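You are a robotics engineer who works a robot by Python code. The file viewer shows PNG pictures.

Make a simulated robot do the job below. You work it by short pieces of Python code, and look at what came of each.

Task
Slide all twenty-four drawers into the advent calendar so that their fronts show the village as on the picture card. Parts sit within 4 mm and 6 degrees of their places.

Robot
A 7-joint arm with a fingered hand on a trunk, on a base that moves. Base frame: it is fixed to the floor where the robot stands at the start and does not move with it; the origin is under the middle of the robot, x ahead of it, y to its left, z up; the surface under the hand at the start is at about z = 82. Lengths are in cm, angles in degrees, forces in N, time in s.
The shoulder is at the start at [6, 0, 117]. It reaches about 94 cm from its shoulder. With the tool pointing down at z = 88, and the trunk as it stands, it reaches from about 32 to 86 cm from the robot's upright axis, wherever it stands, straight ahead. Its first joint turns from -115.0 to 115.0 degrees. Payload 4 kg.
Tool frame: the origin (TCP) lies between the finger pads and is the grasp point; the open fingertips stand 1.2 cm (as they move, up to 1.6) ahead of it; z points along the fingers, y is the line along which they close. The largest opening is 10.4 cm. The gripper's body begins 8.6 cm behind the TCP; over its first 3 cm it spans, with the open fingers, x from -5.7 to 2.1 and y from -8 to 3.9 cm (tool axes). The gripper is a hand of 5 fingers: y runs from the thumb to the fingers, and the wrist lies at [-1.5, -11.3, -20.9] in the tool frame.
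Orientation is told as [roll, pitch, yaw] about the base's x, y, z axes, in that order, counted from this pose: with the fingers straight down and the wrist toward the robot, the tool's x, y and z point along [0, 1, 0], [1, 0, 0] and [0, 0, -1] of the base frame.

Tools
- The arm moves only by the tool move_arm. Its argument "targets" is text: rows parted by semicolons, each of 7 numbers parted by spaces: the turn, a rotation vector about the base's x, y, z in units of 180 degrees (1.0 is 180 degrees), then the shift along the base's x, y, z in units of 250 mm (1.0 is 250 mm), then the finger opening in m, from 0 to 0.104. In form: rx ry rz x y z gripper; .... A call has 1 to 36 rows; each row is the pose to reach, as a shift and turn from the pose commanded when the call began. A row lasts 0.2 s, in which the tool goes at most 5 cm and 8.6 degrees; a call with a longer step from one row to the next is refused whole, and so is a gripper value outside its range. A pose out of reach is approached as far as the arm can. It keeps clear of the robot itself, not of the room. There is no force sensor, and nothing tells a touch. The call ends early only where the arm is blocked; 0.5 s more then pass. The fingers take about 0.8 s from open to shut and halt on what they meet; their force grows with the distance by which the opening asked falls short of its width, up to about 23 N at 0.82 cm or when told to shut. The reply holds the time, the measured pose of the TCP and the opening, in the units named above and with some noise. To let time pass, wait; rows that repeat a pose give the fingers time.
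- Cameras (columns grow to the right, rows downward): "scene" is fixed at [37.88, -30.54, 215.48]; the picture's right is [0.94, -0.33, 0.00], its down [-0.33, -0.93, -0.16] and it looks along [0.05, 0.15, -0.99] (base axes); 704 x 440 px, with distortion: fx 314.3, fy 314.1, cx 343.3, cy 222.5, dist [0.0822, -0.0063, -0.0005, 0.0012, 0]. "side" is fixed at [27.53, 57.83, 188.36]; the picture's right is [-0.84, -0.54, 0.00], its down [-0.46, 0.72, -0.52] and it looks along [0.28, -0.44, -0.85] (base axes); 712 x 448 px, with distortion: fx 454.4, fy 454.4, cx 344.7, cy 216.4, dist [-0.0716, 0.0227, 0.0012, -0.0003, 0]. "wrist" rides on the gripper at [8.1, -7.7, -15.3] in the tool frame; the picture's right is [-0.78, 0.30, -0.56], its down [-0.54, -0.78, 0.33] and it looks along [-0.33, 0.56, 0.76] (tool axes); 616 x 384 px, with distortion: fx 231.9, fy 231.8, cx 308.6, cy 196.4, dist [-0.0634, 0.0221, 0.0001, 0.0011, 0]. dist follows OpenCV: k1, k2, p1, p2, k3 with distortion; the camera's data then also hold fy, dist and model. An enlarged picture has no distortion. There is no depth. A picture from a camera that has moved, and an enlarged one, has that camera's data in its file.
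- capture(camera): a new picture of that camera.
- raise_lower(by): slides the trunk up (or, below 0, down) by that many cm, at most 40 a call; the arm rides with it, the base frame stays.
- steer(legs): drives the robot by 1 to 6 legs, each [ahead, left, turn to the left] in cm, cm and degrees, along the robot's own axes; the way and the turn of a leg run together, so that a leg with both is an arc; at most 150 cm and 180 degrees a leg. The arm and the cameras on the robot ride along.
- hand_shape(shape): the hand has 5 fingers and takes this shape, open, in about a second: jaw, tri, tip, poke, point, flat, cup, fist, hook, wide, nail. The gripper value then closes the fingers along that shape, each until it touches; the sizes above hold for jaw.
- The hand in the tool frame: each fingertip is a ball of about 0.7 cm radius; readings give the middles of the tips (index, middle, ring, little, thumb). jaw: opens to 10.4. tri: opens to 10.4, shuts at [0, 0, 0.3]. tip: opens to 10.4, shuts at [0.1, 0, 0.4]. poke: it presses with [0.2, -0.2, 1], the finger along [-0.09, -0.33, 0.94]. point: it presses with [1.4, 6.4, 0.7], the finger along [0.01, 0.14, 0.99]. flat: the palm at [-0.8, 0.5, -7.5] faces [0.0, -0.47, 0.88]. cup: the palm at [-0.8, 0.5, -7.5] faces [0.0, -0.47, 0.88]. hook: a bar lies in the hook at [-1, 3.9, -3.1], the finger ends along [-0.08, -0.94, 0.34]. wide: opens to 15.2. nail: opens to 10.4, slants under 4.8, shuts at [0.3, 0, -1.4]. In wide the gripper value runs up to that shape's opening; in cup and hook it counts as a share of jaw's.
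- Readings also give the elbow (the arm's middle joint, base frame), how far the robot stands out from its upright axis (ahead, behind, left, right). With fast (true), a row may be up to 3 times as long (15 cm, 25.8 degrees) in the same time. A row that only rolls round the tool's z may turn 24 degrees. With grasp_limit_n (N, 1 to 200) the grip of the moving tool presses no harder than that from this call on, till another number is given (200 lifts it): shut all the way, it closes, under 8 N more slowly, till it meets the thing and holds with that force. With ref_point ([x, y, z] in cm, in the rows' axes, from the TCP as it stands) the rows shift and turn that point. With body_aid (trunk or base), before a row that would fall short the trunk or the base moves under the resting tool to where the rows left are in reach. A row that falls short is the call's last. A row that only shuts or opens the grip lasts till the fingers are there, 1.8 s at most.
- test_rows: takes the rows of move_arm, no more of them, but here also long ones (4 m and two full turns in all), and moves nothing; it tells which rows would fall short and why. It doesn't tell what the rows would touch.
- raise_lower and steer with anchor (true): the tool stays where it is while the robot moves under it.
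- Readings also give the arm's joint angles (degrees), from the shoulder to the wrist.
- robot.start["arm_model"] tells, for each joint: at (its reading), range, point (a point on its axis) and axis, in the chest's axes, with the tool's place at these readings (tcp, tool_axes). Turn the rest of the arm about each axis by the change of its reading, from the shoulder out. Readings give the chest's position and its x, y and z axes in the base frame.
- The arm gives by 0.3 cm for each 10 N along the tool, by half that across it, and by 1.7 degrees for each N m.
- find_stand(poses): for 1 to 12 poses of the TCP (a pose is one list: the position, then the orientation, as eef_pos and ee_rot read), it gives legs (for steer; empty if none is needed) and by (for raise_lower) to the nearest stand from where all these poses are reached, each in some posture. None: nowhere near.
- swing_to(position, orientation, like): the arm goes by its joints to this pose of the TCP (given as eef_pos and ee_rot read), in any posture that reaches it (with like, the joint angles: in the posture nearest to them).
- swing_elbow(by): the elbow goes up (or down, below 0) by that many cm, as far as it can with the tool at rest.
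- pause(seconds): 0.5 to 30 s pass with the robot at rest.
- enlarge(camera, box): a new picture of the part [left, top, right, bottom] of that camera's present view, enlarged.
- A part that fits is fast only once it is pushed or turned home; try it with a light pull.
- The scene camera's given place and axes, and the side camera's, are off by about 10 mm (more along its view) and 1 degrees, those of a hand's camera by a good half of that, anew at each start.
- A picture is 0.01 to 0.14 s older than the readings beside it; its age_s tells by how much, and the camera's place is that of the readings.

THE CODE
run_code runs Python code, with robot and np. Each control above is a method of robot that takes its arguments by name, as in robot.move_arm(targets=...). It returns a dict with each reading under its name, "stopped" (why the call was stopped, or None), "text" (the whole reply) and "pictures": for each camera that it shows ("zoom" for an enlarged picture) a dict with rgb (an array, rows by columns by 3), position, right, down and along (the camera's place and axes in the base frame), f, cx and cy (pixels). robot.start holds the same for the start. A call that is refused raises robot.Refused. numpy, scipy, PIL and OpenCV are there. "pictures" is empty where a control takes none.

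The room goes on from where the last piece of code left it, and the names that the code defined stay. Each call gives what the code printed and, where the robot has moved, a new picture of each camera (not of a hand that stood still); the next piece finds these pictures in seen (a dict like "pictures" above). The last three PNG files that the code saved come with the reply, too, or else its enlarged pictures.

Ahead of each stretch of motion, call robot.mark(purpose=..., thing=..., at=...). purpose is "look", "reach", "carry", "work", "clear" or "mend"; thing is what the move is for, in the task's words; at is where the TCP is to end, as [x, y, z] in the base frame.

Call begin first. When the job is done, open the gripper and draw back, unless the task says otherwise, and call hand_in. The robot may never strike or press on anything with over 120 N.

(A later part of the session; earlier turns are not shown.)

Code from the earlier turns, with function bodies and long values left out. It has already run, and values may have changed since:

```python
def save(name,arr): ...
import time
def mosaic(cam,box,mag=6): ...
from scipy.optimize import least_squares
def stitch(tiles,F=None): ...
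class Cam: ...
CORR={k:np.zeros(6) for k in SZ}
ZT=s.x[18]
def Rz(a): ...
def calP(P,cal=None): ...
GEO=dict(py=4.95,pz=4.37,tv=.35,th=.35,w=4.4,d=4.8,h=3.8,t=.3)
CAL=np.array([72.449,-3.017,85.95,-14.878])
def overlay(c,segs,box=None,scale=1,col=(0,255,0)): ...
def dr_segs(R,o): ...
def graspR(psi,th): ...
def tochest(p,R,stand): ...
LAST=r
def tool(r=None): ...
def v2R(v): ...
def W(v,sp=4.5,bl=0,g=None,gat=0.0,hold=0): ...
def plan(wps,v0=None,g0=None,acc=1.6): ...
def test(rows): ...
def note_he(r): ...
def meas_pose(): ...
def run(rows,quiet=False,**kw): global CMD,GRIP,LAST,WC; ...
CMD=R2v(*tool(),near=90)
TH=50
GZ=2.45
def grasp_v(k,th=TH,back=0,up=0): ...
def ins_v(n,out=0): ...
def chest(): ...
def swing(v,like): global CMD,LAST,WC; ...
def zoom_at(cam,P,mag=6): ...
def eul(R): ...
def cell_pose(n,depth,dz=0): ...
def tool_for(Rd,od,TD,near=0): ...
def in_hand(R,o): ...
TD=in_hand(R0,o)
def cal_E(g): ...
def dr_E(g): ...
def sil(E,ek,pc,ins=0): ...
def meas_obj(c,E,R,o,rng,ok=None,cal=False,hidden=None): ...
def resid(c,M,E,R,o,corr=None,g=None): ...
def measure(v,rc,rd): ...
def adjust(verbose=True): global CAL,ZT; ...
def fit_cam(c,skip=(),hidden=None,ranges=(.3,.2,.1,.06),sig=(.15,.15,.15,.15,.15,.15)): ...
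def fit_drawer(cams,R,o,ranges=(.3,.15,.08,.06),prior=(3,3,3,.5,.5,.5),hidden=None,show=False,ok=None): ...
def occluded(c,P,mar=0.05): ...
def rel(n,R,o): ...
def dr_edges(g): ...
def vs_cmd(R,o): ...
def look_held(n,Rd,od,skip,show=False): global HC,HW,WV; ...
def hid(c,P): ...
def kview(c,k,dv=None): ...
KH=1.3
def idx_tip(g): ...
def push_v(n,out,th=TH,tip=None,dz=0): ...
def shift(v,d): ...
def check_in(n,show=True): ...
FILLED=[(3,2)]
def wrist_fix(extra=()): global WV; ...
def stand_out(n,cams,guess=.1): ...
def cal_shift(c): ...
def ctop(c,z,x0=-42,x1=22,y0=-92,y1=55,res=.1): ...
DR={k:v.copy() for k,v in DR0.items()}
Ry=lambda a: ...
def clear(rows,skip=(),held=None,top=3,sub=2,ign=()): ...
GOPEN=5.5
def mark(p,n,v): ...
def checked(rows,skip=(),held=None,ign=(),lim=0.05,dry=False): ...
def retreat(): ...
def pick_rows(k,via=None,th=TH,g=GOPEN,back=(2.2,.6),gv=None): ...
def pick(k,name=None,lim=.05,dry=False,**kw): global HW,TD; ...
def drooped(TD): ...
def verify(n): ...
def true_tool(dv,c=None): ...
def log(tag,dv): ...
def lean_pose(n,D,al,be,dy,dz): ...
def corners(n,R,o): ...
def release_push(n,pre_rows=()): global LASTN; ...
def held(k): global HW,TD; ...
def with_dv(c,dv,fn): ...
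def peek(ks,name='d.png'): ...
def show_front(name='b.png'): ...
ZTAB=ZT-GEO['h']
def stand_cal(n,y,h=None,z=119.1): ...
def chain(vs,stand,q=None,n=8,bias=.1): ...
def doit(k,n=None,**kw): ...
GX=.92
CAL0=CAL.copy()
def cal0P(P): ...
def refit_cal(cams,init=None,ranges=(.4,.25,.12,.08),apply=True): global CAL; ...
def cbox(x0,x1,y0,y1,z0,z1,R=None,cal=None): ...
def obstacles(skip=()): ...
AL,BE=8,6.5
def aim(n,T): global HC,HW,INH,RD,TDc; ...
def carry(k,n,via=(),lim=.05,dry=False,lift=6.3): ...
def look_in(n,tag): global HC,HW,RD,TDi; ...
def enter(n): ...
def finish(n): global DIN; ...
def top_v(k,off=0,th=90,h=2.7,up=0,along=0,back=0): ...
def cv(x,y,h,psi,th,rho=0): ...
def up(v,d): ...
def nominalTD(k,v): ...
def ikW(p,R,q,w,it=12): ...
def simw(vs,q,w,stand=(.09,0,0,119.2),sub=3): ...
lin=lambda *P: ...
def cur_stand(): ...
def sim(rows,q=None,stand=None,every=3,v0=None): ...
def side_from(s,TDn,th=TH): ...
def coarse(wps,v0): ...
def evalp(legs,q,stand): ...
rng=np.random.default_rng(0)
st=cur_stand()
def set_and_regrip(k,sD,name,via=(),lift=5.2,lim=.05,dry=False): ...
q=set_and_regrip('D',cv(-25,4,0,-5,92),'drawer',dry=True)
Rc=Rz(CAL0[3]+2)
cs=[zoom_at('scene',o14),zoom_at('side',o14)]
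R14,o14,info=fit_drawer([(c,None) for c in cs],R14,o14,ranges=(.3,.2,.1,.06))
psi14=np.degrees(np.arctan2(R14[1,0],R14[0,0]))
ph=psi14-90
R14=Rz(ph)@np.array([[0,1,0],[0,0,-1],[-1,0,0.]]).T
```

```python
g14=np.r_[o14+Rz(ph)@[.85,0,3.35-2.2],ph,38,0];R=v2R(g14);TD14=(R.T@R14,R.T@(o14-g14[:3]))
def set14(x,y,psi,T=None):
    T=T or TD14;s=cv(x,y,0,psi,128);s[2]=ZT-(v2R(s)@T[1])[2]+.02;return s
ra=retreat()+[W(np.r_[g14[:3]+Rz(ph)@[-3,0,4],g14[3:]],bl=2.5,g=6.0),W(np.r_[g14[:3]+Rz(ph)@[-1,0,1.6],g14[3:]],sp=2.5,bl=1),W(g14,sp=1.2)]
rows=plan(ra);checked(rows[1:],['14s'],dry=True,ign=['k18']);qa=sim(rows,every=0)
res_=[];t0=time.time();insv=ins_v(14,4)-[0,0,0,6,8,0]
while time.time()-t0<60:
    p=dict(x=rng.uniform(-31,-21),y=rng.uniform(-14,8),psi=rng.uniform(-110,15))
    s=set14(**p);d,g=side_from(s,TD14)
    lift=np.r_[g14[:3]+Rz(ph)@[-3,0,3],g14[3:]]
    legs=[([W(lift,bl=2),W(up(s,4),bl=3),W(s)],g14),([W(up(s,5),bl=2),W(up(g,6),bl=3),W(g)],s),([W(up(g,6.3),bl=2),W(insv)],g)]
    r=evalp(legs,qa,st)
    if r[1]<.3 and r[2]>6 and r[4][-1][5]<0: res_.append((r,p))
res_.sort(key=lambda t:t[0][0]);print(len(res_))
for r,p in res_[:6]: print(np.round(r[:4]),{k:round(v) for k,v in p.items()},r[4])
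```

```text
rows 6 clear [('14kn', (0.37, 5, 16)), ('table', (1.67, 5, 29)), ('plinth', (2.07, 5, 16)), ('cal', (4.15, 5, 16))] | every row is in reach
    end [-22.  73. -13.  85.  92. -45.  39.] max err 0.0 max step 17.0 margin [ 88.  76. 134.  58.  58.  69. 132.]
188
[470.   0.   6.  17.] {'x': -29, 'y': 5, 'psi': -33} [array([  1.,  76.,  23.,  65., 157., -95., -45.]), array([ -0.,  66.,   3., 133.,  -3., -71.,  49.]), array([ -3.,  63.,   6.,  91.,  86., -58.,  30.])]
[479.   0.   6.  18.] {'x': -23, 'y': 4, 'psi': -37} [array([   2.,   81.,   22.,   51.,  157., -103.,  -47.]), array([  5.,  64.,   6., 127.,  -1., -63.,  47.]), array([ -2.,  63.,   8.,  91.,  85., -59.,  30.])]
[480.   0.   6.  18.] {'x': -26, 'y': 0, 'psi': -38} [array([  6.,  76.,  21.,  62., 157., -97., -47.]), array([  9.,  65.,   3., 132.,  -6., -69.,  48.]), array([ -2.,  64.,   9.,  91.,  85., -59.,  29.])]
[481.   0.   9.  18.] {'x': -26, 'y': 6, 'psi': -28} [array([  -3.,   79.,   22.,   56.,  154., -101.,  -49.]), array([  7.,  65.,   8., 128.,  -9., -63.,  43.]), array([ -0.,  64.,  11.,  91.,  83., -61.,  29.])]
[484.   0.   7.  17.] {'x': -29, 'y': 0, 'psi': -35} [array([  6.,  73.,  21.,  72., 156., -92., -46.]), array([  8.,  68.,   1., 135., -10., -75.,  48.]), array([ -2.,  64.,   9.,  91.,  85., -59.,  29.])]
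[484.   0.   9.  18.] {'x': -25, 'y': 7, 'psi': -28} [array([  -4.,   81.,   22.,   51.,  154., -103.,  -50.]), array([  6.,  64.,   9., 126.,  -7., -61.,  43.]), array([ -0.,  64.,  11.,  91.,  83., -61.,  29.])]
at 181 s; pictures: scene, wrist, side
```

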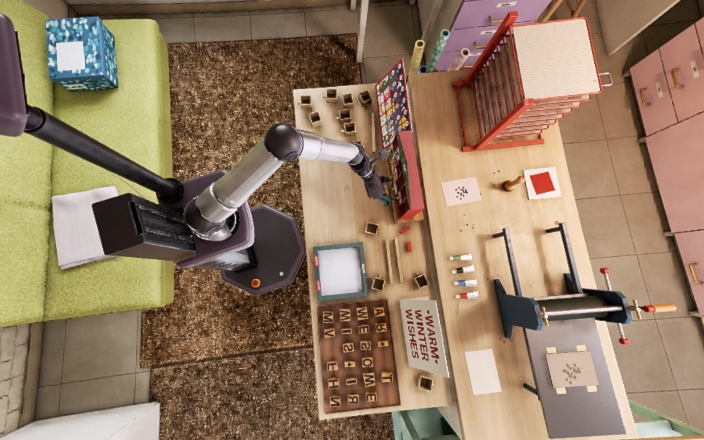

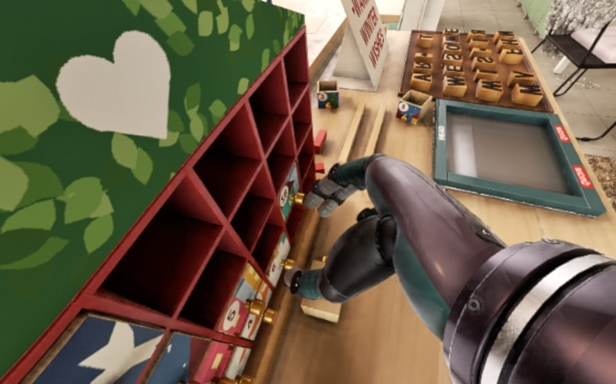

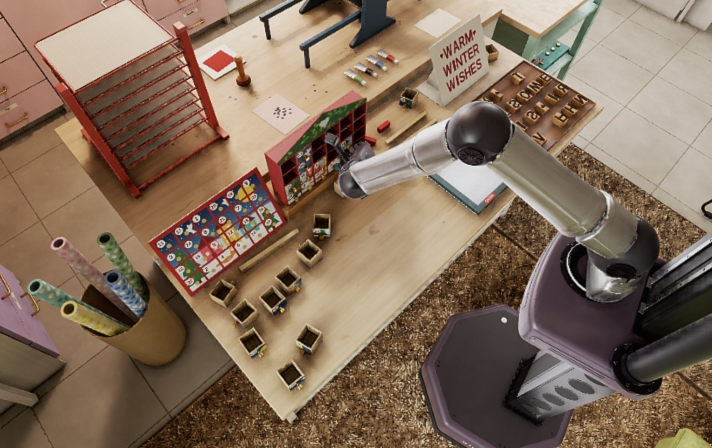

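```python
robot.mark(purpose='mend',thing='drawer 14',at=[float(x) for x in g14[:3]])
run(rows+[(g14,0.)],grasp_limit_n=10);print(LAST['fingertips'])
HW=zoom_at('wrist',o14+[1.5,0,0],4);HC=zoom_at('scene',o14)
R,o,info=fit_drawer([(HW,None)],R14,o14);print(eul(R14.T@R).round(1),((o-o14)@R14).round(2),info)
p,Rt=true_tool(np.zeros(6),HW);TD14=(Rt.T@R,Rt.T@(o-p))
save('a.png',np.hstack([overlay(HW,dr_segs(R,o)),HC.rgb[:385]]))
def upright(x,y,psi,T):
    "tool pose that stands the held drawer on the table with heading psi"
    od=cal0P([x,y,0]);od[2]=ZT+.02;return tool_for(Rz(psi),od,T,near=psi-90)
s14=upright(-28,2,72,TD14);print(s14)
lift=np.r_[g14[:3]+Rz(ph)@[-2.5,0,3],g14[3:]];mid=cv(-20,0,8.5,-14,62)
rb=plan([W(lift,sp=2.4,bl=2),W(mid,bl=8),W(up(s14,3.5),bl=3),W(s14,sp=1.1)]);checked(rb,['14s','14kn'],TD14,dry=True);qb=sim(rb)
```

```text
t 184.0 rows 8 pose [ 66.74  -4.16  85.31 -11.3   38.2    0.  ] err [-0.14  0.1   0.05 -0.11  0.2   0.  ] grip 4.32 q [-22  72 -13  86  92 -45  39]
[[0.92, 2.81, 0.45], [-0.91, 2.87, 0.38], [-2.48, -0.67, -5.74], [-3.55, -0.78, -6.39], [0.04, -3.07, 0.38]]
[-0.   0.2  0.1] [ 0.07 -0.03  0.02] wrist:14/0.15 sd [0.39 0.21 0.28 0.01 0.02 0.03]
[ 46.623   5.132  84.995 -17.988 128.204  -0.042]
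rows 18 clear [('plinth', (1.45, 0, 'held')), ('table', (1.5, 17, 15)), ('k6', (2.25, 0, 'held')), ('k4', (2.79, 0, 'held'))] | every row is in reach
    0 [ 66.  -4.  86. -11.  38.   0.] [-23.  71. -13.  87.  91. -45.  39.] 0.0
    3 [ 59.  -1.  89. -13.  50.  -0.] [-23.  58.  -7. 100. 102. -47.  25.] 0.0
    6 [ 52.   2.  90. -15.  72.  -0.] [-15.  51.   6. 101. 123. -56.  -5.] 0.0
    9 [ 50.   3.  89. -16.  95.  -0.] [ -7.  55.  14.  90. 138. -71. -31.] 0.0
    12 [ 48.   5.  89. -17. 117.  -0.] [ -2.  64.  19.  76. 146. -88. -49.] 0.0
    15 [ 47.   5.  87. -18. 128.  -0.] [ -1.  72.  20.  67. 149. -96. -56.] 0.0
    17 [ 47.   5.  85. -18. 128.  -0.] [ -2.  74.  19.  66. 149. -95. -56.] 0.0
at 184 s; pictures: scene, wrist, side, a.png
```

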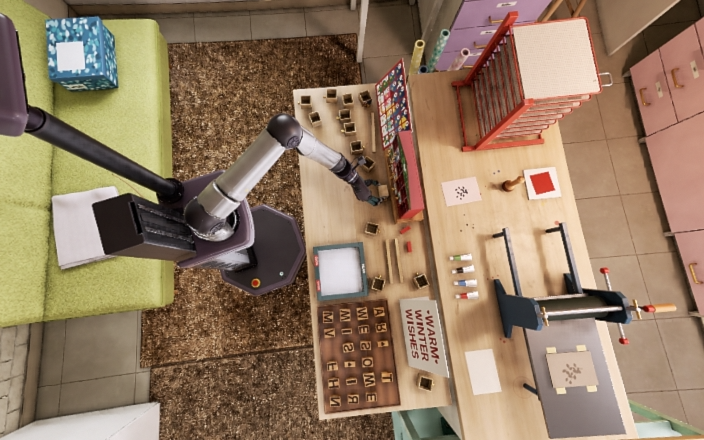

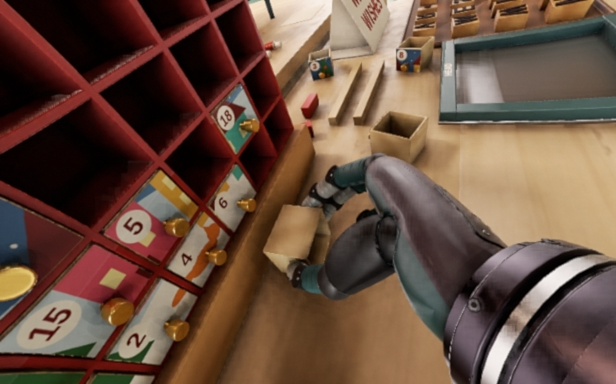

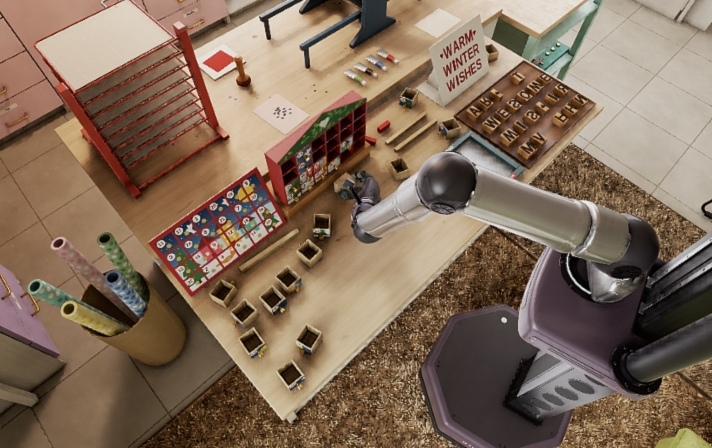

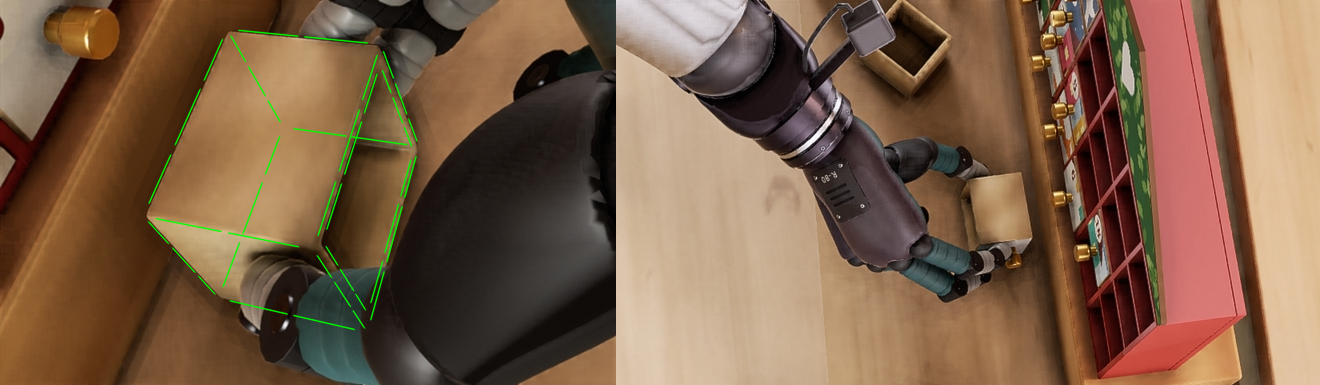

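```python
robot.mark(purpose='mend',thing='drawer 14',at=[float(x) for x in s14[:3]])
run(rb);EXTRA={}
Rt=v2R(CMD);R0,o0=Rt@TD14[0],Rt@TD14[1]+CMD[:3]
HW=zoom_at('wrist',o0-[0,0,1.5],4);R,o,info=fit_drawer([(HW,None)],R0,o0);print(eul(R).round(1),o[2]-ZT,((o-o0)@R0).round(2),info)
save('a.png',overlay(HW,dr_segs(R,o)))
DR['14']=np.r_[o[:2],eul(R)[2]];g=grasp_v('14')
rc=plan([W(up(s14,4),sp=2.6,bl=2),W(grasp_v('14',back=1.5,up=5.5),bl=3,g=GOPEN),W(grasp_v('14',back=.6,up=3),sp=2.8,bl=1.2),W(g,sp=1.3)],g0=6.2)
print(clear(rc,top=4));print(test(rc));sim(rc)
```

```text
t 188.0 rows 18 pose [ 46.72   5.    85.08 -17.9  128.4   -0.2 ] err [ 0.1  -0.13  0.09  0.09  0.2  -0.16] grip 4.26 q [ -2  74  18  66 150 -95 -57]
[ 0.2 -0.2 72.2] -0.032967639577876184 [-0.12 -0.15 -0.05] wrist:14/0.25 sd [0.36 0.24 0.37 0.03 0.01 0.02]
[('14', (0.33, 0, 16)), ('table', (0.85, 20, 29)), ('14kn', (1.2, 0, 16)), ('k13', (5.69, 0, 115))]
every row is in reach
fingertips at the last pose, as now bent (base frame): [[48.1, 4.0, 84.6], [47.7, 2.7, 83.5], [42.9, -1.8, 87.8], [42.4, -3.0, 87.4], [42.3, 5.0, 84.1]]
    0 [ 47.   5.  86. -18. 128.  -0.] [ -2.  73.  18.  67. 150. -96. -57.] 0.0
    3 [ 46.   5.  89.  -6. 118.  -0.] [ -5.  62.  18.  81. 142. -85. -54.] 0.0
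    6 [ 46.   4.  89.  12. 103.  -0.] [ -9.  51.  16. 101. 126. -64. -44.] 0.0
    9 [46.  4. 89. 29. 87. -0.] [-13.  43.   9. 120.  97. -43. -23.] 0.0
    12 [45.  3. 90. 47. 72. -0.] [ -3.  43.   9. 134.  38. -41.  18.] 0.0
    15 [45.  3. 90. 65. 56. -0.] [ 24.  50.  13. 136. -16. -49.  33.] 0.0
    18 [45.  4. 87. 72. 50.  0.] [ 31.  60.  13. 130. -34. -52.  35.] 0.0
    20 [45.  4. 84. 72. 50.  0.] [ 30.  65.  13. 128. -33. -54.  34.] 0.0
at 188 s; pictures: scene, wrist, side, a.png
```

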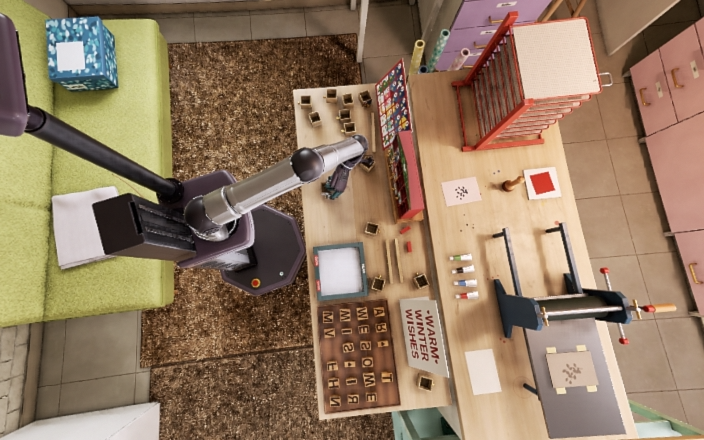

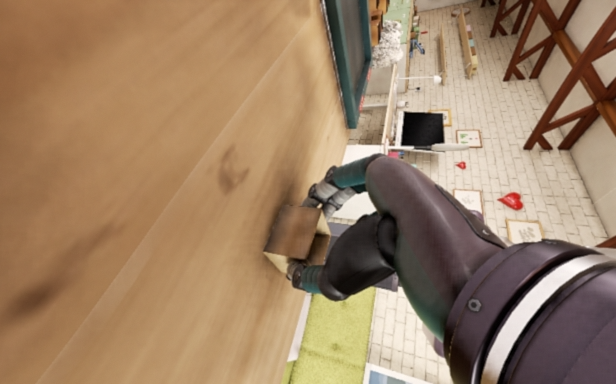

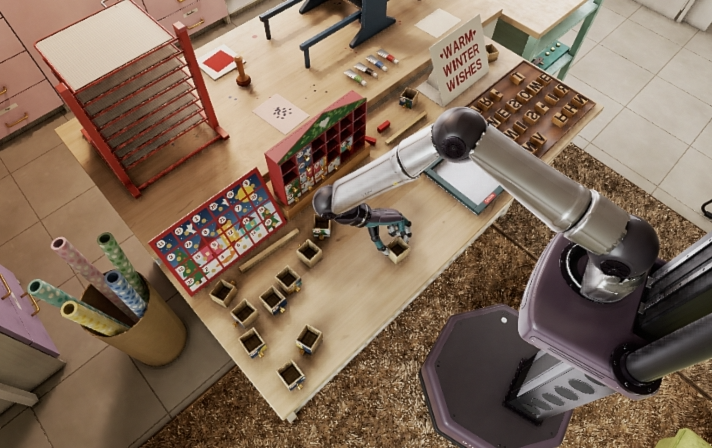

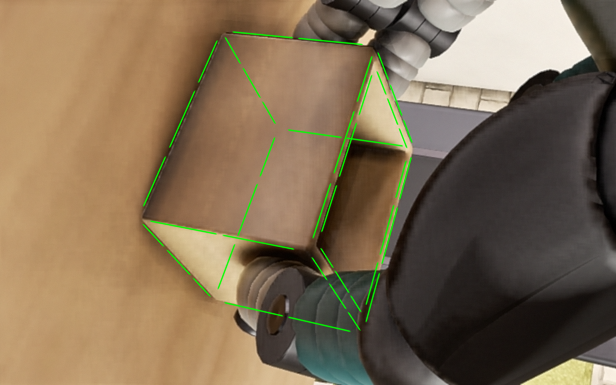

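```python
mark('reach',14,g)
run([(CMD.copy(),6.2)]+rc+[(g,0.)],grasp_limit_n=10);held('14');show_front()
carry('14',14);enter(14)
```

```text
t 195.0 rows 23 pose [45.13  3.82 84.35 72.4  50.2   0.3 ] err [-0.   -0.15 -0.01  0.2   0.2   0.3 ] grip 3.95 q [ 32  65  14 128 -33 -53  32]
held [ 0.1  0.4 -1.2] [ 0.1   0.07 -0.03] TD [ 2.16 -0.08 -0.01] wrist:17/0.22 sd [0.16 0.21 0.16 0.01 0.01 0.02] [[0.85, 2.57, 0.32], [-0.88, 2.6, 0.35]] [0.02, -2.89, 0.29]
rows 17 clear [('cal', (0.61, 16, 'held')), ('k18', (1.1, 16, 'held')), ('table', (2.1, 0, 28)), ('k6', (2.26, 15, 'held'))] | every row is in reach
t 198.9 rows 17 pose [ 66.39  -9.51  89.45 -17.2   41.7   -0.4 ] err [ 0.09 -0.19  0.06  0.28  0.24 -0.38] grip 3.75 q [ 10  68  24  87  74 -69  25]
cam [-0.04  0.   -0.03  0.03  0.04  0.07] n 35 med 0.35 sd [0.08 0.07 0.07 0.02 0.03 0.01]
14 pre true-cmd [ 0.15 -0.08  0.01  0.23  0.25 -0.27] read-cmd [ 0.13 -0.17  0.06  0.28  0.24 -0.38]
wrist [-0.9  -0.14  0.12  0.68 -7.69 -5.66] wrist:18/0.25 sd [0.17 0.16 0.16 0.01 0.01 0.02] slip [1.  0.1 0.6] [ 0.04 -0.03 -0.04]
both  [-0.89 -0.16  0.1   0.68 -7.72 -5.64] wrist:18/0.28 scene:10/0.79 sd [0.17 0.17 0.15 0.01 0.01 0.01] lead corner [-0.42  0.21  0.18]
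14 in true-cmd [-0.15  0.01 -0.01 -0.05  0.15 -0.08] read-cmd [-0.04  0.05 -0.04 -0.05  0.21 -0.15]
in [ 0.61  0.05 -0.09  0.14 -2.26 -1.64] wrist:10/0.19 scene:12/0.14 sd [0.29 0.18 0.22 0.01 0.01 0.02] slip [-0.  -0.7 -0.3] [-0.04 -0.04  0.01] [[0.75, -0.01, -0.05], [0.63, 0.09, -0.06], [0.6, -0.0, 0.12], [0.48, 0.09, 0.13]] calendar [-0.01 -0.01 -0.01]
at 201 s; pictures: scene, wrist, side, a.png, b.png
```

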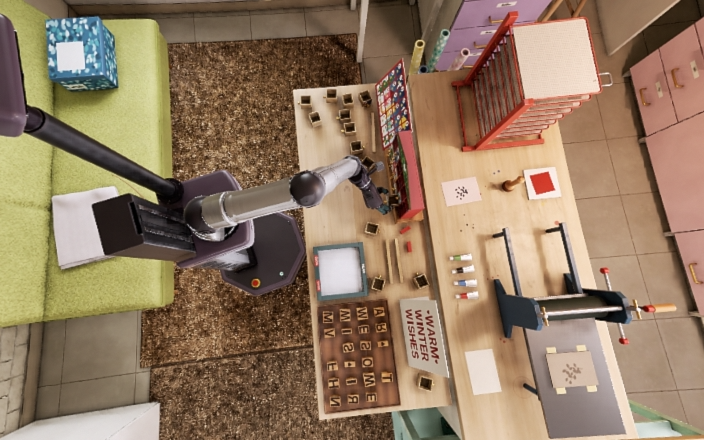

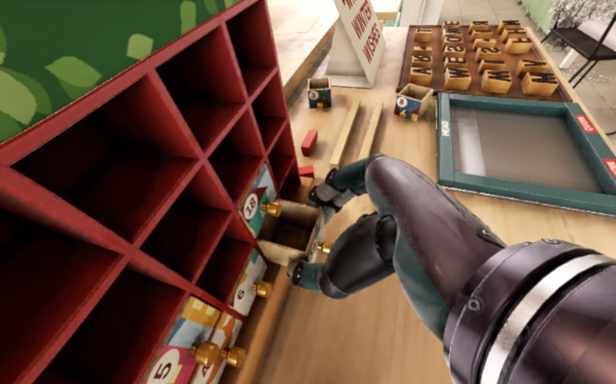

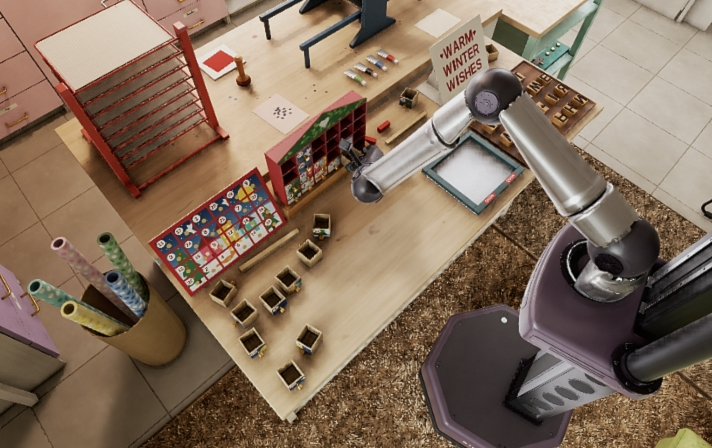

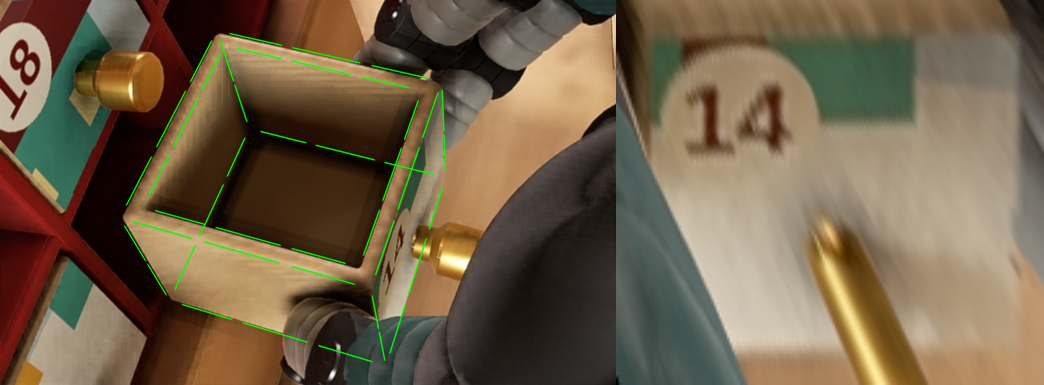

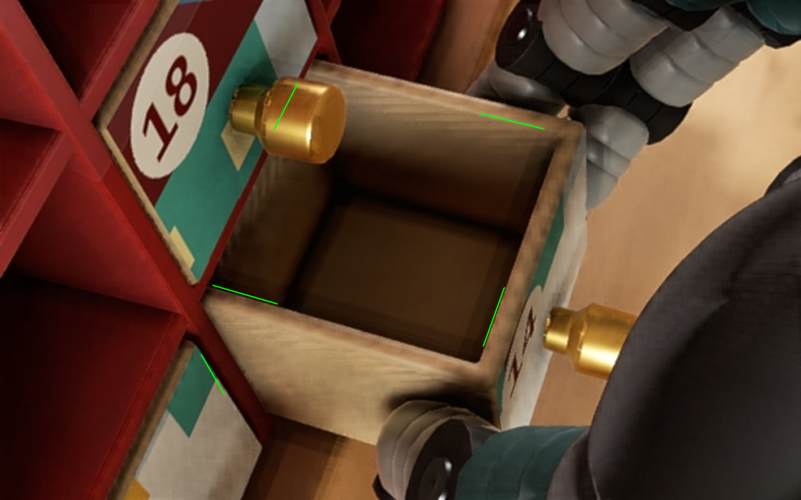

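```python
finish(14)
import copy
def redcam(c):
    if not hasattr(c,'RC'):
        f=c.rgb.astype(np.float32);s=np.clip((f[...,0]-1.7*f[...,1])*1.6+60,1,255)
        s[f.sum(2)==0]=0;c.RC=np.repeat(s[...,None],3,2)
    d=copy.copy(c);d.F=c.RC;return d
def meas_grid(c,cal,rng,skip=(),hidden=None,use=('empty','full')):
    CE=cal_E(GEO);T=CE['tag'];R=Rz(cal[3]);Ms=[]
    def knob(c,P):
        if hidden and hidden(c,P): return True
        if not FILLED: return False
        pc=c.pose()[1];d=pc-P;d/=np.linalg.norm(d)
        C=np.array([calP([x,(2.5-j)*GEO['py'],GEO['th']+(3-i)*GEO['pz']+KH],cal) for i,j in FILLED for x in(-.4,-1)])-P
        return bool((np.linalg.norm(C-(C@d)[:,None]*d,axis=1)<.62).any())
    if 'empty' in use: Ms.append(meas_obj(c,CE,R,cal[:3],rng,lambda k:T[k][:2] not in FILLED and T[k][:2] not in skip and not(T[k][0]==3 and T[k][2]=='B'),True,knob))
    if 'full' in use:
        iss=sil(CE,np.arange(len(T)),(c.pose()[1]-cal[:3])@R)[2]
        Ms.append(meas_obj(redcam(c),CE,R,cal[:3],min(rng,.2),lambda k:T[k][:2] in FILLED and T[k][:2] not in skip and iss[k],True,knob))
        if Ms[-1]: Ms[-1]['sc']=Ms[-1]['sc']*1.6
    Ms=[m for m in Ms if m]
    return {k:np.concatenate([m[k] for m in Ms]) for k in Ms[0]} if Ms else None
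def fit_cam(c,skip=(),hidden=None,ranges=(.3,.2,.1,.06),sig=(.12,.12,.12,.1,.1,.1),use=('empty','full')):
    CE=cal_E(GEO);dv=np.zeros(6);c.name='tmp'
    try:
        for rng in ranges:
            CORR['tmp']=CORR['wrist']+dv;M=meas_grid(c,CAL,rng,skip,hidden,use)
            f=lambda x:np.r_[resid(c,M,CE,Rz(CAL[3]),CAL[:3],CORR['wrist']+x),x/np.array(sig)]
            s=least_squares(f,dv,loss='cauchy',f_scale=1.4);dv=s.x
    finally: c.name='wrist'
    sd=np.sqrt(np.diag(np.linalg.inv(s.jac.T@s.jac)))
    return dv,'n %d med %.2f sd %s'%(len(M['ek']),np.median(abs(f(dv)[:-6])),sd.round(2))
def wrist_fix(extra=()):
    global WV
    WV=Cam(stitch(mosaic('wrist',[0,0,360,384],2.2)),'wrist')
    def hd(c,P):
        if occluded(c,P): return True
        for (i,j) in extra:   # the held drawer before its cell
            pc=c.pose()[1];a=(P-CAL[:3])@Rz(CAL[3]);d=(pc-P)@Rz(CAL[3]);d/=np.linalg.norm(d)
            q=a+np.linspace(0,25,60)[:,None]*d-[-2.7,(2.5-j)*GEO['py'],GEO['th']+(3-i)*GEO['pz']+1.8]
            if (abs(q)<[2.9,2.4,2.2]).all(1).any(): return True
        return False
    return fit_cam(WV,skip=list(extra),hidden=hd)
for use in(('empty',),('full',),('empty','full')):
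    dv,info=fit_cam(WV,hidden=occluded,use=use);p,Rt=true_tool(dv);print(use,dv.round(2),info,((p-CMD[:3])@Rz(CAL[3])).round(3))
def cal_shift(c):
    CE=cal_E(GEO);M=meas_grid(c,CAL,.15,hidden=occluded)
    s=least_squares(lambda x:resid(c,M,CE,Rz(CAL[3]+x[2]),calP([x[0],x[1],0])),np.zeros(3),loss='cauchy');return s.x,len(M['ek'])
c2=zoom_at('scene',calP([0,0,8]),5);print(cal_shift(c2))
```

```text
DIN 2.13
t 205.3 rows 10 pose [ 69.34  -6.64  88.46 -12.4   50.1    0.1 ] err [ 0.01  0.04  0.08 -0.13  0.1   0.1 ] grip 5.67 q [  9  70  26  80  80 -65   9]
stands out 14 [('wrist', -0.04, 4), ('scene', 0.01, 5), ('side', -0.05, 4)] calendar [-0.01 -0.01 -0.01]
('empty',) [-0.02  0.01 -0.1   0.01 -0.19  0.09] n 34 med 0.33 sd [0.07 0.07 0.07 0.02 0.02 0.02] [-0.071  0.06   0.033]
('full',) [-0.01  0.03 -0.04  0.05 -0.2   0.01] n 9 med 0.14 sd [0.09 0.11 0.1  0.04 0.03 0.03] [-0.133  0.08   0.101]
('empty', 'full') [-0.08  0.02 -0.2   0.02 -0.2   0.06] n 43 med 0.61 sd [0.07 0.06 0.07 0.02 0.02 0.01] [-0.102  0.076  0.055]
(array([-0.006, -0.007, -0.   ]), 64)
at 205 s; pictures: scene, wrist, side, c.png
```

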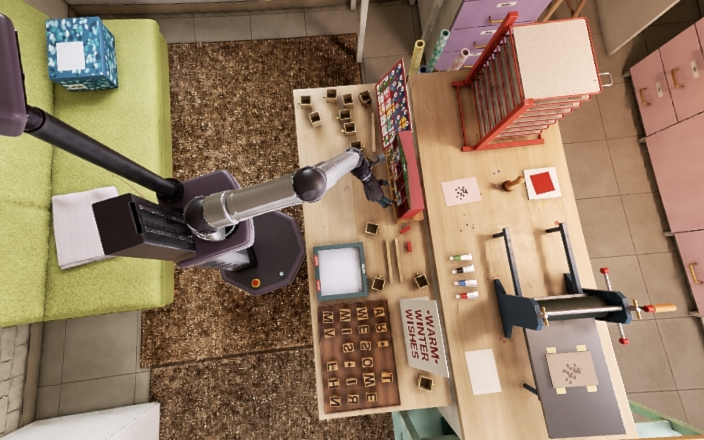

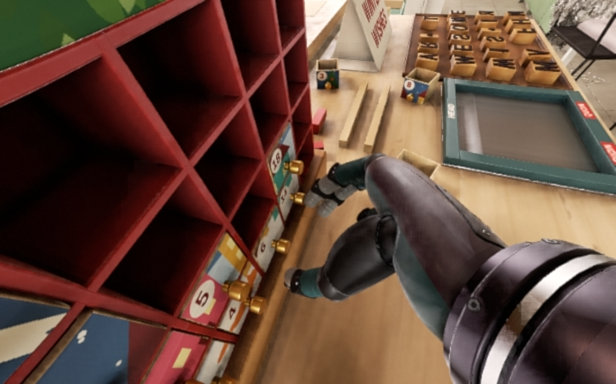

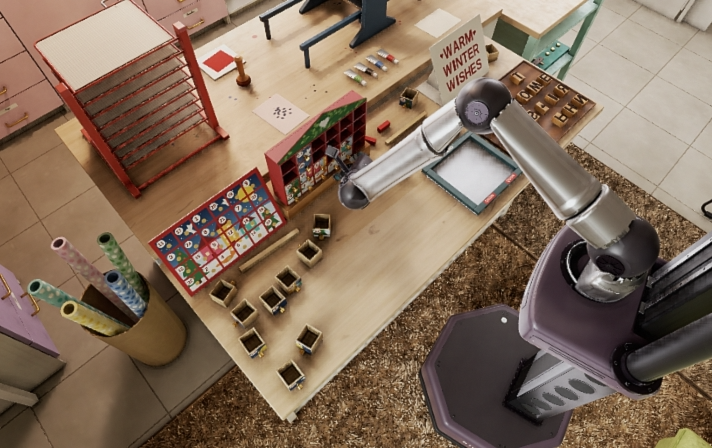

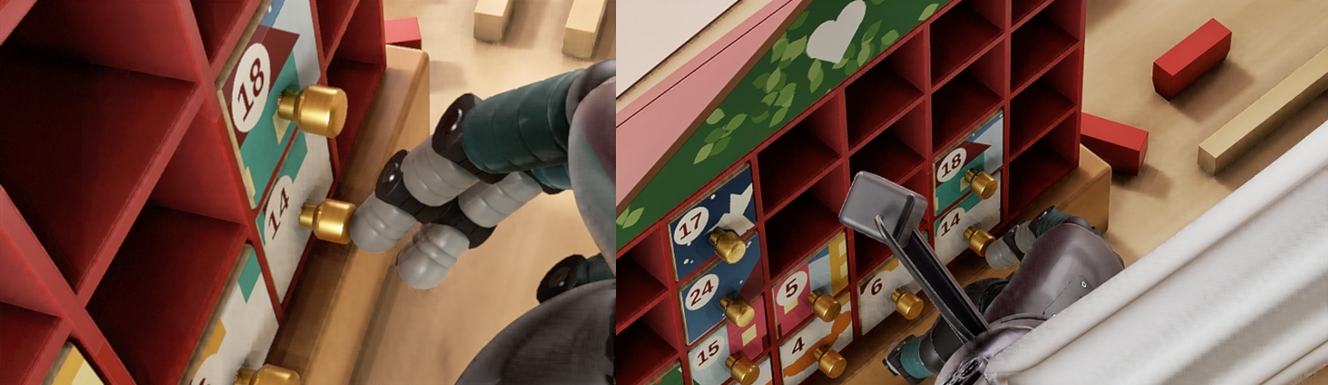

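```python
def stand_cal(n,y,h=None,z=119.2):
    p=cal0P([n-70.74,y,0]);return [p[0],p[1],CAL0[3] if h is None else h,z]
def TDside():
    R=graspR(0,TH);return R.T,R.T@np.array([GEO['d']/2-GX,0,GEO['h']-GZ])
def legs_direct(k,n,v0,via_out=(),via_in=(),th=TH):
    g=grasp_v(k,th);T=nominalTD(k,g);r=shift(v0,[-4.5,0,0]);r[2]=max(r[2],90.3)
    a=[W(r,bl=2.5)]+list(via_out)+[W(grasp_v(k,th,2.2,7.5),bl=3.5),W(g)]
    b=[W(up(g,6.3),bl=2)]+list(via_in)+[W(tool_for(*lean_pose(n,-4,AL,BE,.25,1.2),T),bl=3),W(tool_for(*lean_pose(n,-.6,AL,BE,.25,.3),T))]
    c=[W(tool_for(*cell_pose(n,2),T)),W(push_v(n,4)),W(push_v(n,0))]
    return [(a,v0),(b,g),(c,b[-1]['v'])]
def settle(v,stand,q):
    for s_ in range(30): q,e,ps=ikW(*tochest(v[:3],v2R(v),stand),q,[1]*7)
    return q
qn=np.array(LAST['joint angles'],float)
for n_,y_,h_,z_ in((15,-32,-14,119),(15,-36,-14,119),(15,-38,-25,119),(15,-34,-14,112),(15,-28,-14,119)):
    st=stand_cal(n_,y_,h_,z_);print('stand',n_,y_,h_,z_)
    v0=push_v(14,0);q=settle(v0,st,np.array([-25,58,15,88,100,-70,15.]))
    for k,n in(('E',16),('8',8),('3',3)):
        r=evalp(legs_direct(k,n,v0),q,st);print('  ',k,np.round(r[:4],1),r[4])
```

```text
stand 15 -32 -14 119
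   E [566.3   0.   20.   15.9] [array([   7.,   71.,    8.,   79., -135.,  -64.,   88.]), array([-21.,  62.,  34.,  98.,  90., -87.,  36.]), array([-20.,  63.,  36.,  93.,  90., -83.,  23.])]
   8 [244.4   0.    6.    6.8] [array([  4.,  76.,  12.,  65., 157., -92.,  50.]), array([-45.,  63.,  22.,  73., 109., -90.,  22.]), array([-43.,  65.,  24.,  66., 109., -87.,   9.])]
   3 [273.9   0.   15.9   6.9] [array([ -5.,  88.,  11.,  37., 132., -97.,  19.]), array([-55.,  75.,  20.,  45., 111., -98.,  11.]), array([-55.,  79.,  22.,  34., 111., -96.,  -4.])]
stand 15 -36 -14 119
   E [598.8   0.   22.3  19.9] [array([   7.,   72.,   14.,   79., -138.,  -59.,   93.]), array([-23.,  66.,  38.,  92.,  90., -92.,  34.]), array([-23.,  67.,  39.,  86.,  90., -88.,  21.])]
   8 [243.7   0.    4.6   6.6] [array([  1.,  77.,  14.,  64., 158., -93.,  54.]), array([-48.,  67.,  22.,  63., 109., -93.,  18.]), array([-47.,  70.,  24.,  55., 109., -91.,   5.])]
   3 [285.9   0.6  11.7   9.1] [array([  -8.,   90.,   13.,   33.,  133., -101.,   20.]), array([ -60.,   84.,   19.,   26.,  111., -102.,    3.]), array([ -60.,   88.,   23.,   14.,  109., -100.,  -12.])]
stand 15 -38 -25 119
   E [668.4   0.   20.7  33.5] [array([  -4.,   73.,   20.,   78., -143.,  -55.,   98.]), array([-41.,  66.,  33.,  86.,  95., -90.,  32.]), array([-40.,  67.,  35.,  80.,  95., -86.,  18.])]
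   8 [248.    0.    6.4   6.4] [array([-10.,  79.,  20.,  63., 156., -95.,  58.]), array([-61.,  72.,  25.,  54., 107., -97.,  15.]), array([-61.,  75.,  27.,  44., 107., -94.,   1.])]
   3 [308.3   2.2   6.3  11.1] [array([ -22.,   93.,   17.,   28.,  130., -105.,   21.]), array([ -74.,   91.,   23.,    9.,  105., -105.,   -5.]), array([ -71.,   92.,   53.,    9.,   78., -100.,  -14.])]
stand 15 -34 -14 112
   E [727.    3.    0.   27.9] [array([ 43., 105.,  88.,  84., -54.,  71., -25.]), array([  11.,   86.,   86.,  100., -127.,  113.,  172.]), array([   2.,   87.,   85.,   91., -124.,  115.,  172.])]
   8 [236.7   0.    1.8   6.9] [array([  1.,  67.,  10.,  70., 161., -96.,  50.]), array([-46.,  58.,  23.,  69., 111., -95.,  15.]), array([-45.,  61.,  25.,  62., 111., -92.,   2.])]
   3 [265.4   0.   10.4   6.7] [array([  -6.,   79.,   11.,   43.,  135., -101.,   18.]), array([ -57.,   72.,   19.,   39.,  112., -103.,    4.]), array([ -58.,   78.,   21.,   24.,  111., -102.,  -12.])]
stand 15 -28 -14 119
   E [546.9   0.   17.7  14.2] [array([   8.,   71.,    3.,   78., -134.,  -69.,   85.]), array([-18.,  59.,  31., 104.,  89., -83.,  38.]), array([-17.,  60.,  33.,  99.,  89., -79.,  25.])]
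   8 [249.7   0.    7.7   7.1] [array([  7.,  76.,  10.,  65., 155., -91.,  47.]), array([-41.,  59.,  21.,  81., 108., -86.,  25.]), array([-40.,  61.,  24.,  75., 108., -83.,  12.])]
   3 [274.6   0.   19.4   7.4] [array([ -2.,  87.,  10.,  39., 132., -94.,  17.]), array([-51.,  69.,  21.,  58., 111., -94.,  17.]), array([-50.,  72.,  23.,  50., 111., -92.,   3.])]
at 205 s; pictures: none, as the robot has not moved
```

```python
stR=stand_cal(15,-32);print(stR)
def to_stand(v,a,b):
    "pose v riding with the robot from stand a to stand b"
    v=np.array(v,float);p=Rz(b[2]-a[2])@(v[:3]-[a[0],a[1],0])+[b[0],b[1],0];return np.r_[p,v[3]+b[2]-a[2],v[4:]]
for h in(2.7,2.9):
    gH=top_v('H',-90,90,h=h);print(h,clear([(up(gH,u),6.2) for u in(8,4,2,0)]+[(gH,4.3)],['H'],top=4),
      np.round([np.linalg.norm((((v2R(gH)@t+gH[:3])-np.r_[DR['H'][:2],ZTAB+KH])@Rz(DR['H'][2]))[1:])-.55-.72 for t in([.9,3,.4],[-.9,3,.42])],2))
gH=top_v('H',-90,90,h=3.0)
st0=cur_stand();res_=[];t0=time.time();TDH=nominalTD('H',gH);insv=ins_v(7,4)-[0,0,0,6,8,0]
while time.time()-t0<110:
    p=dict(ps0=rng.uniform(-14,40),th0=rng.uniform(50,90),x=rng.uniform(-24,-10),y=rng.uniform(-14,0),psi=rng.uniform(-100,10))
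    vA=cv(-14,-39,12,p['ps0'],p['th0']);vB=to_stand(vA,stR,st0)
    r0=evalp([(retreat()+[W(vB)],CMD)],qn,st0)
    s=cv(p['x'],p['y'],3.0,p['psi'],90);d,g=side_from(s,TDH)
    legs=[([W(cv(-8,-72,11,45,88),bl=6),W(up(gH,6),bl=2),W(gH)],vA),([W(up(gH,5),bl=2),W(cv(-12,-72,9,45,90),bl=6),W(up(s,4),bl=3),W(s)],gH),([W(up(s,4),bl=2),W(up(g,6),bl=3),W(g)],s),([W(up(g,6.3),bl=2),W(insv)],g)]
    r=evalp(legs,r0[4][0],stR)
    if max(r0[1],r[1])<.3 and min(r0[2],r[2])>8 and r[4][-1][5]<0: res_.append((r[0]+r0[0],r,p,r0[4]))
res_.sort(key=lambda t:t[0]);print(len(res_))
for t,r,p,e0 in res_[:6]: print(round(t),np.round(r[1:4]),{k:round(v) for k,v in p.items()},[x.astype(int).tolist() for x in e0+r[4]])
```

```text
[np.float64(10.257487627748304), np.float64(-20.63407840265826), np.float64(-14.179386001882794), 119.2]
2.7 [('table', (1.58, 4, 16)), ('sign', (2.87, 4, 5)), ('sign2', (4.15, 0, 66)), ('tray', (4.96, 2, 2))] [0.08 0.06]
2.9 [('table', (1.78, 3, 16)), ('sign', (2.89, 3, 5)), ('sign2', (4.15, 0, 66)), ('tray', (5.03, 2, 2))] [0.23 0.21]
172
671 [ 0. 11. 11.] {'ps0': 4, 'th0': 86, 'x': -13, 'y': -12, 'psi': -96} [[25, 37, 34, 129, 89, -53, -24], [50, 73, 8, 58, 31, 19, -57], [0, 74, 42, 78, 151, -78, 37], [-32, 67, 25, 112, 85, -75, 49], [-31, 55, 30, 96, 101, -87, 32]]
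672 [ 0. 16. 11.] {'ps0': -4, 'th0': 87, 'x': -16, 'y': -6, 'psi': -98} [[25, 39, 36, 126, 96, -58, -23], [49, 73, 5, 58, 37, 20, -61], [-3, 78, 51, 77, 147, -78, 49], [-36, 72, 34, 103, 91, -85, 47], [-27, 57, 35, 96, 97, -90, 33]]
685 [ 0. 15. 11.] {'ps0': -9, 'th0': 88, 'x': -12, 'y': -4, 'psi': -97} [[25, 41, 37, 124, 100, -62, -24], [48, 73, 3, 58, 42, 21, -64], [-6, 83, 54, 65, 144, -86, 47], [-33, 74, 36, 97, 88, -86, 40], [-25, 58, 38, 96, 95, -92, 33]]
685 [ 0. 17. 11.] {'ps0': -2, 'th0': 88, 'x': -16, 'y': -2, 'psi': -94} [[25, 39, 36, 126, 95, -58, -25], [49, 73, 5, 58, 38, 20, -61], [-9, 81, 53, 70, 145, -82, 48], [-39, 74, 35, 99, 90, -86, 43], [-27, 57, 36, 96, 97, -91, 33]]
687 [ 0. 20. 11.] {'ps0': -8, 'th0': 84, 'x': -20, 'y': -7, 'psi': -87} [[25, 39, 36, 126, 96, -59, -18], [49, 73, 6, 58, 36, 20, -60], [-3, 77, 52, 85, 143, -77, 47], [-38, 72, 34, 114, 84, -85, 53], [-26, 57, 36, 96, 97, -91, 33]]
687 [ 0. 18. 11.] {'ps0': 2, 'th0': 88, 'x': -17, 'y': -3, 'psi': -87} [[25, 38, 35, 128, 92, -56, -26], [49, 73, 6, 58, 35, 20, -60], [-9, 80, 51, 73, 144, -83, 44], [-38, 72, 34, 106, 85, -83, 45], [-27, 57, 35, 96, 97, -90, 33]]
at 205 s; pictures: none, as the robot has not moved
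```

```python
def base_pose(r=None):
    r=r or LAST;c=np.array(r['chest axes']);x,y,h=r['robot x, y, heading'];return np.array([x,y,h])
def drive(st):
    global CMD,LAST,WC
    a=base_pose();th=np.radians(st[2]-a[2]);d=(Rz(-a[2])@[st[0]-a[0],st[1]-a[1],0])[:2]
    V=np.eye(2) if abs(th)<1e-3 else np.array([[np.sin(th),-(1-np.cos(th))],[1-np.cos(th),np.sin(th)]])/th
    al=np.linalg.solve(V,d);leg=[round(float(al[0]),1),round(float(al[1]),1),round(float(np.degrees(th)),1)];print('leg',leg)
    r=robot.steer(legs=[leg]);LAST=r;print(r['text']);b=base_pose()
    CMD=to_stand(CMD,a,b);WC=note_he(r);print('err',(meas_pose()-CMD).round(2))
vA=cv(-14,-39,12,0,86);vB=to_stand(vA,stR,cur_stand());print(vB)
rows=plan(retreat()+[W(vB,g=6.2)]);checked(rows[1:],ign=['k14']);sim(rows,every=0)
robot.mark(purpose='reach',thing='drawer behind the sign',at=[float(x) for x in gH[:3]])
run(rows);drive(stR)
```

```text
[41.842 -6.957 93.911 14.279 86.     0.   ]
rows 9 clear [('plinth', (3.64, 0, 16)), ('k18', (3.69, 0, 16)), ('k6', (4.07, 0, 0)), ('k4', (4.11, 0, 0))] | every row is in reach
    end [ 25.  38.  35. 128.  92. -56. -23.] max err 0.0 max step 8.0 margin [ 87.  56. 112.  24.  72.  49. 149.]
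t 207.8 rows 10 pose [41.79 -6.95 94.   14.3  86.    0.3 ] err [-0.05  0.01  0.09  0.02  0.    0.3 ] grip 6.35 q [ 26  38  36 129  91 -56 -23]
leg [12.6, -19.3, -14.3]
t: 209.9
eef_pos: [48.71, -38.15, 93.99]
ee_rot: [3.9, 0.2, -90.2]
gripper_width: 6.35
shape: tri
fingertips: [[0.92, 3.86, 0.4], [-0.83, 3.82, 0.41], [-2.48, -0.68, -5.52], [-3.56, -0.85, -6.23], [0.02, -3.77, 0.39]]
joint angles: [25.7, 38.0, 35.5, 128.6, 91.4, -55.8, -22.7]
elbow: [32.22, -36.43, 144.44]
trunk travel left (down, up): [-75.0, 24.0]
robot x, y, heading: [9.81, -21.3, -14.3]
stands out: [44.9, 27.6, 27.6, 27.6]
chest position: [10.17, -21.01, 118.1]
chest axes: [[0.9688, -0.2479, -0.0014], [0.2479, 0.9688, -0.0002], [0.0014, -0.0002, 1.0]]
err [ 0.18  0.24  0.08 -0.08  0.1   0.2 ]
at 210 s; pictures: scene, wrist, side
```

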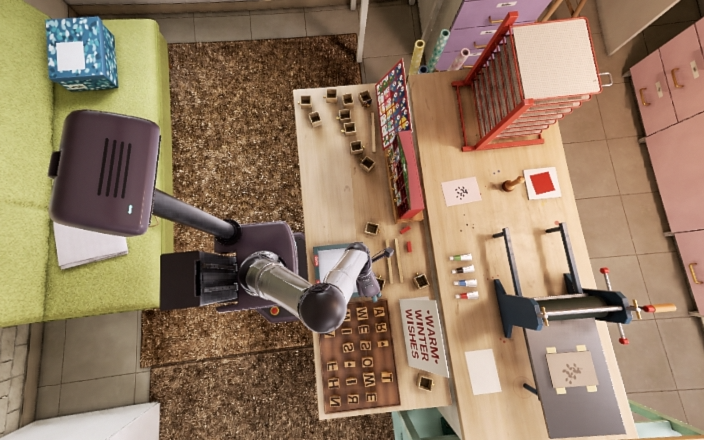

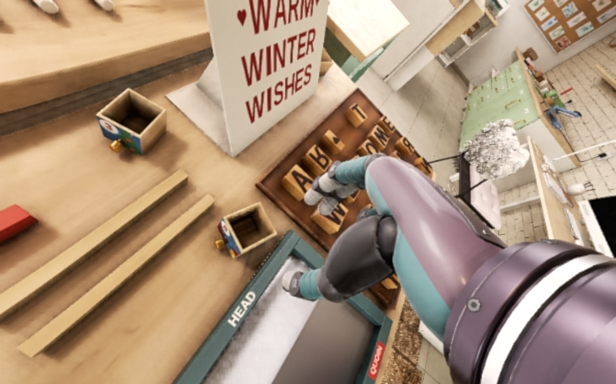

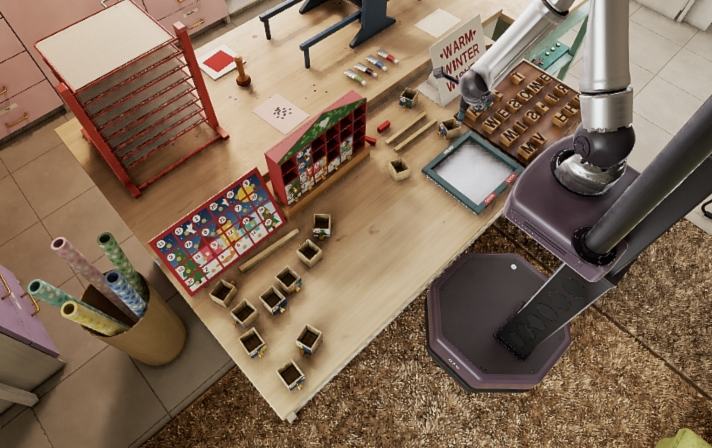

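```python
CMD[:2]+=[.2,.24]
def fit_cam_dr(c,ks,ranges=(.35,.2,.1,.07)):
    DE=dr_E(GEO);dv=np.zeros(6);c.name='tmp'
    try:
        for rng_ in ranges:
            CORR['tmp']=CORR['wrist']+dv
            Ms=[(k,meas_obj(c,DE,Rz(DR[k][2]),np.r_[DR[k][:2],ZT],rng_,hidden=occluded)) for k in ks]
            f=lambda x:np.concatenate([resid(c,M,DE,Rz(DR[k][2]),np.r_[DR[k][:2],ZT],CORR['wrist']+x) for k,M in Ms if M]+[x/[.15,.15,.15,.4,.4,.4]])
            dv=least_squares(f,dv,loss='cauchy').x
    finally: c.name='wrist'
    return dv,len(f(dv))-6,np.median(abs(f(dv)))
WV=Cam(stitch(mosaic('wrist',[60,60,320,290],3.5)),'wrist');dv,n_,md=fit_cam_dr(WV,['3','8']);print(dv,n_,md,'world',WV.R0@dv[3:]);log('standR',dv)
rH=plan([W(cv(-8,-72,11,45,88),bl=6),W(up(gH,5),bl=2),W(gH,sp=1.4)]);checked(rH,['H'],dry=True);sim(rH)
```

```text
[ 0.071  0.113  0.026 -0.183 -0.01  -0.004] 33 0.2728494382173021 world [ 0.155  0.049 -0.085]
standR true-cmd [ 0.12  0.12  0.05 -0.02  0.1   0.05] read-cmd [-0.02 -0.    0.08 -0.08  0.1   0.2 ]
rows 16 clear [('table', (1.88, 15, 16)), ('sign', (2.58, 9, 16)), ('sign2', (4.14, 11, 66)), ('tray', (4.77, 15, 2))] | every row is in reach
    0 [ 49. -39.  94.   2.  86.   0.] [ 27.  38.  35. 128.  89. -55. -24.] 0.0
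    3 [ 48. -50.  94.  17.  87.   0.] [ 42.  37.  26. 125.  66. -36. -38.] 0.0
    6 [ 47. -63.  93.  34.  88.   0.] [ 56.  43.  20. 110.  46. -12. -52.] 0.0
    9 [ 51. -75.  92.  50.  89.   0.] [ 53.  56.  10.  81.  38.  12. -59.] 0.0
    12 [ 56. -79.  89.  56.  90.   0.] [ 48.  68.   5.  61.  35.  21. -57.] 0.0
    15 [ 56. -79.  85.  56.  90.   0.] [ 49.  72.   7.  59.  35.  19. -59.] 0.0
at 210 s; pictures: scene, wrist, side, 841_zoom.png, 842_zoom.png, 843_zoom.png
```

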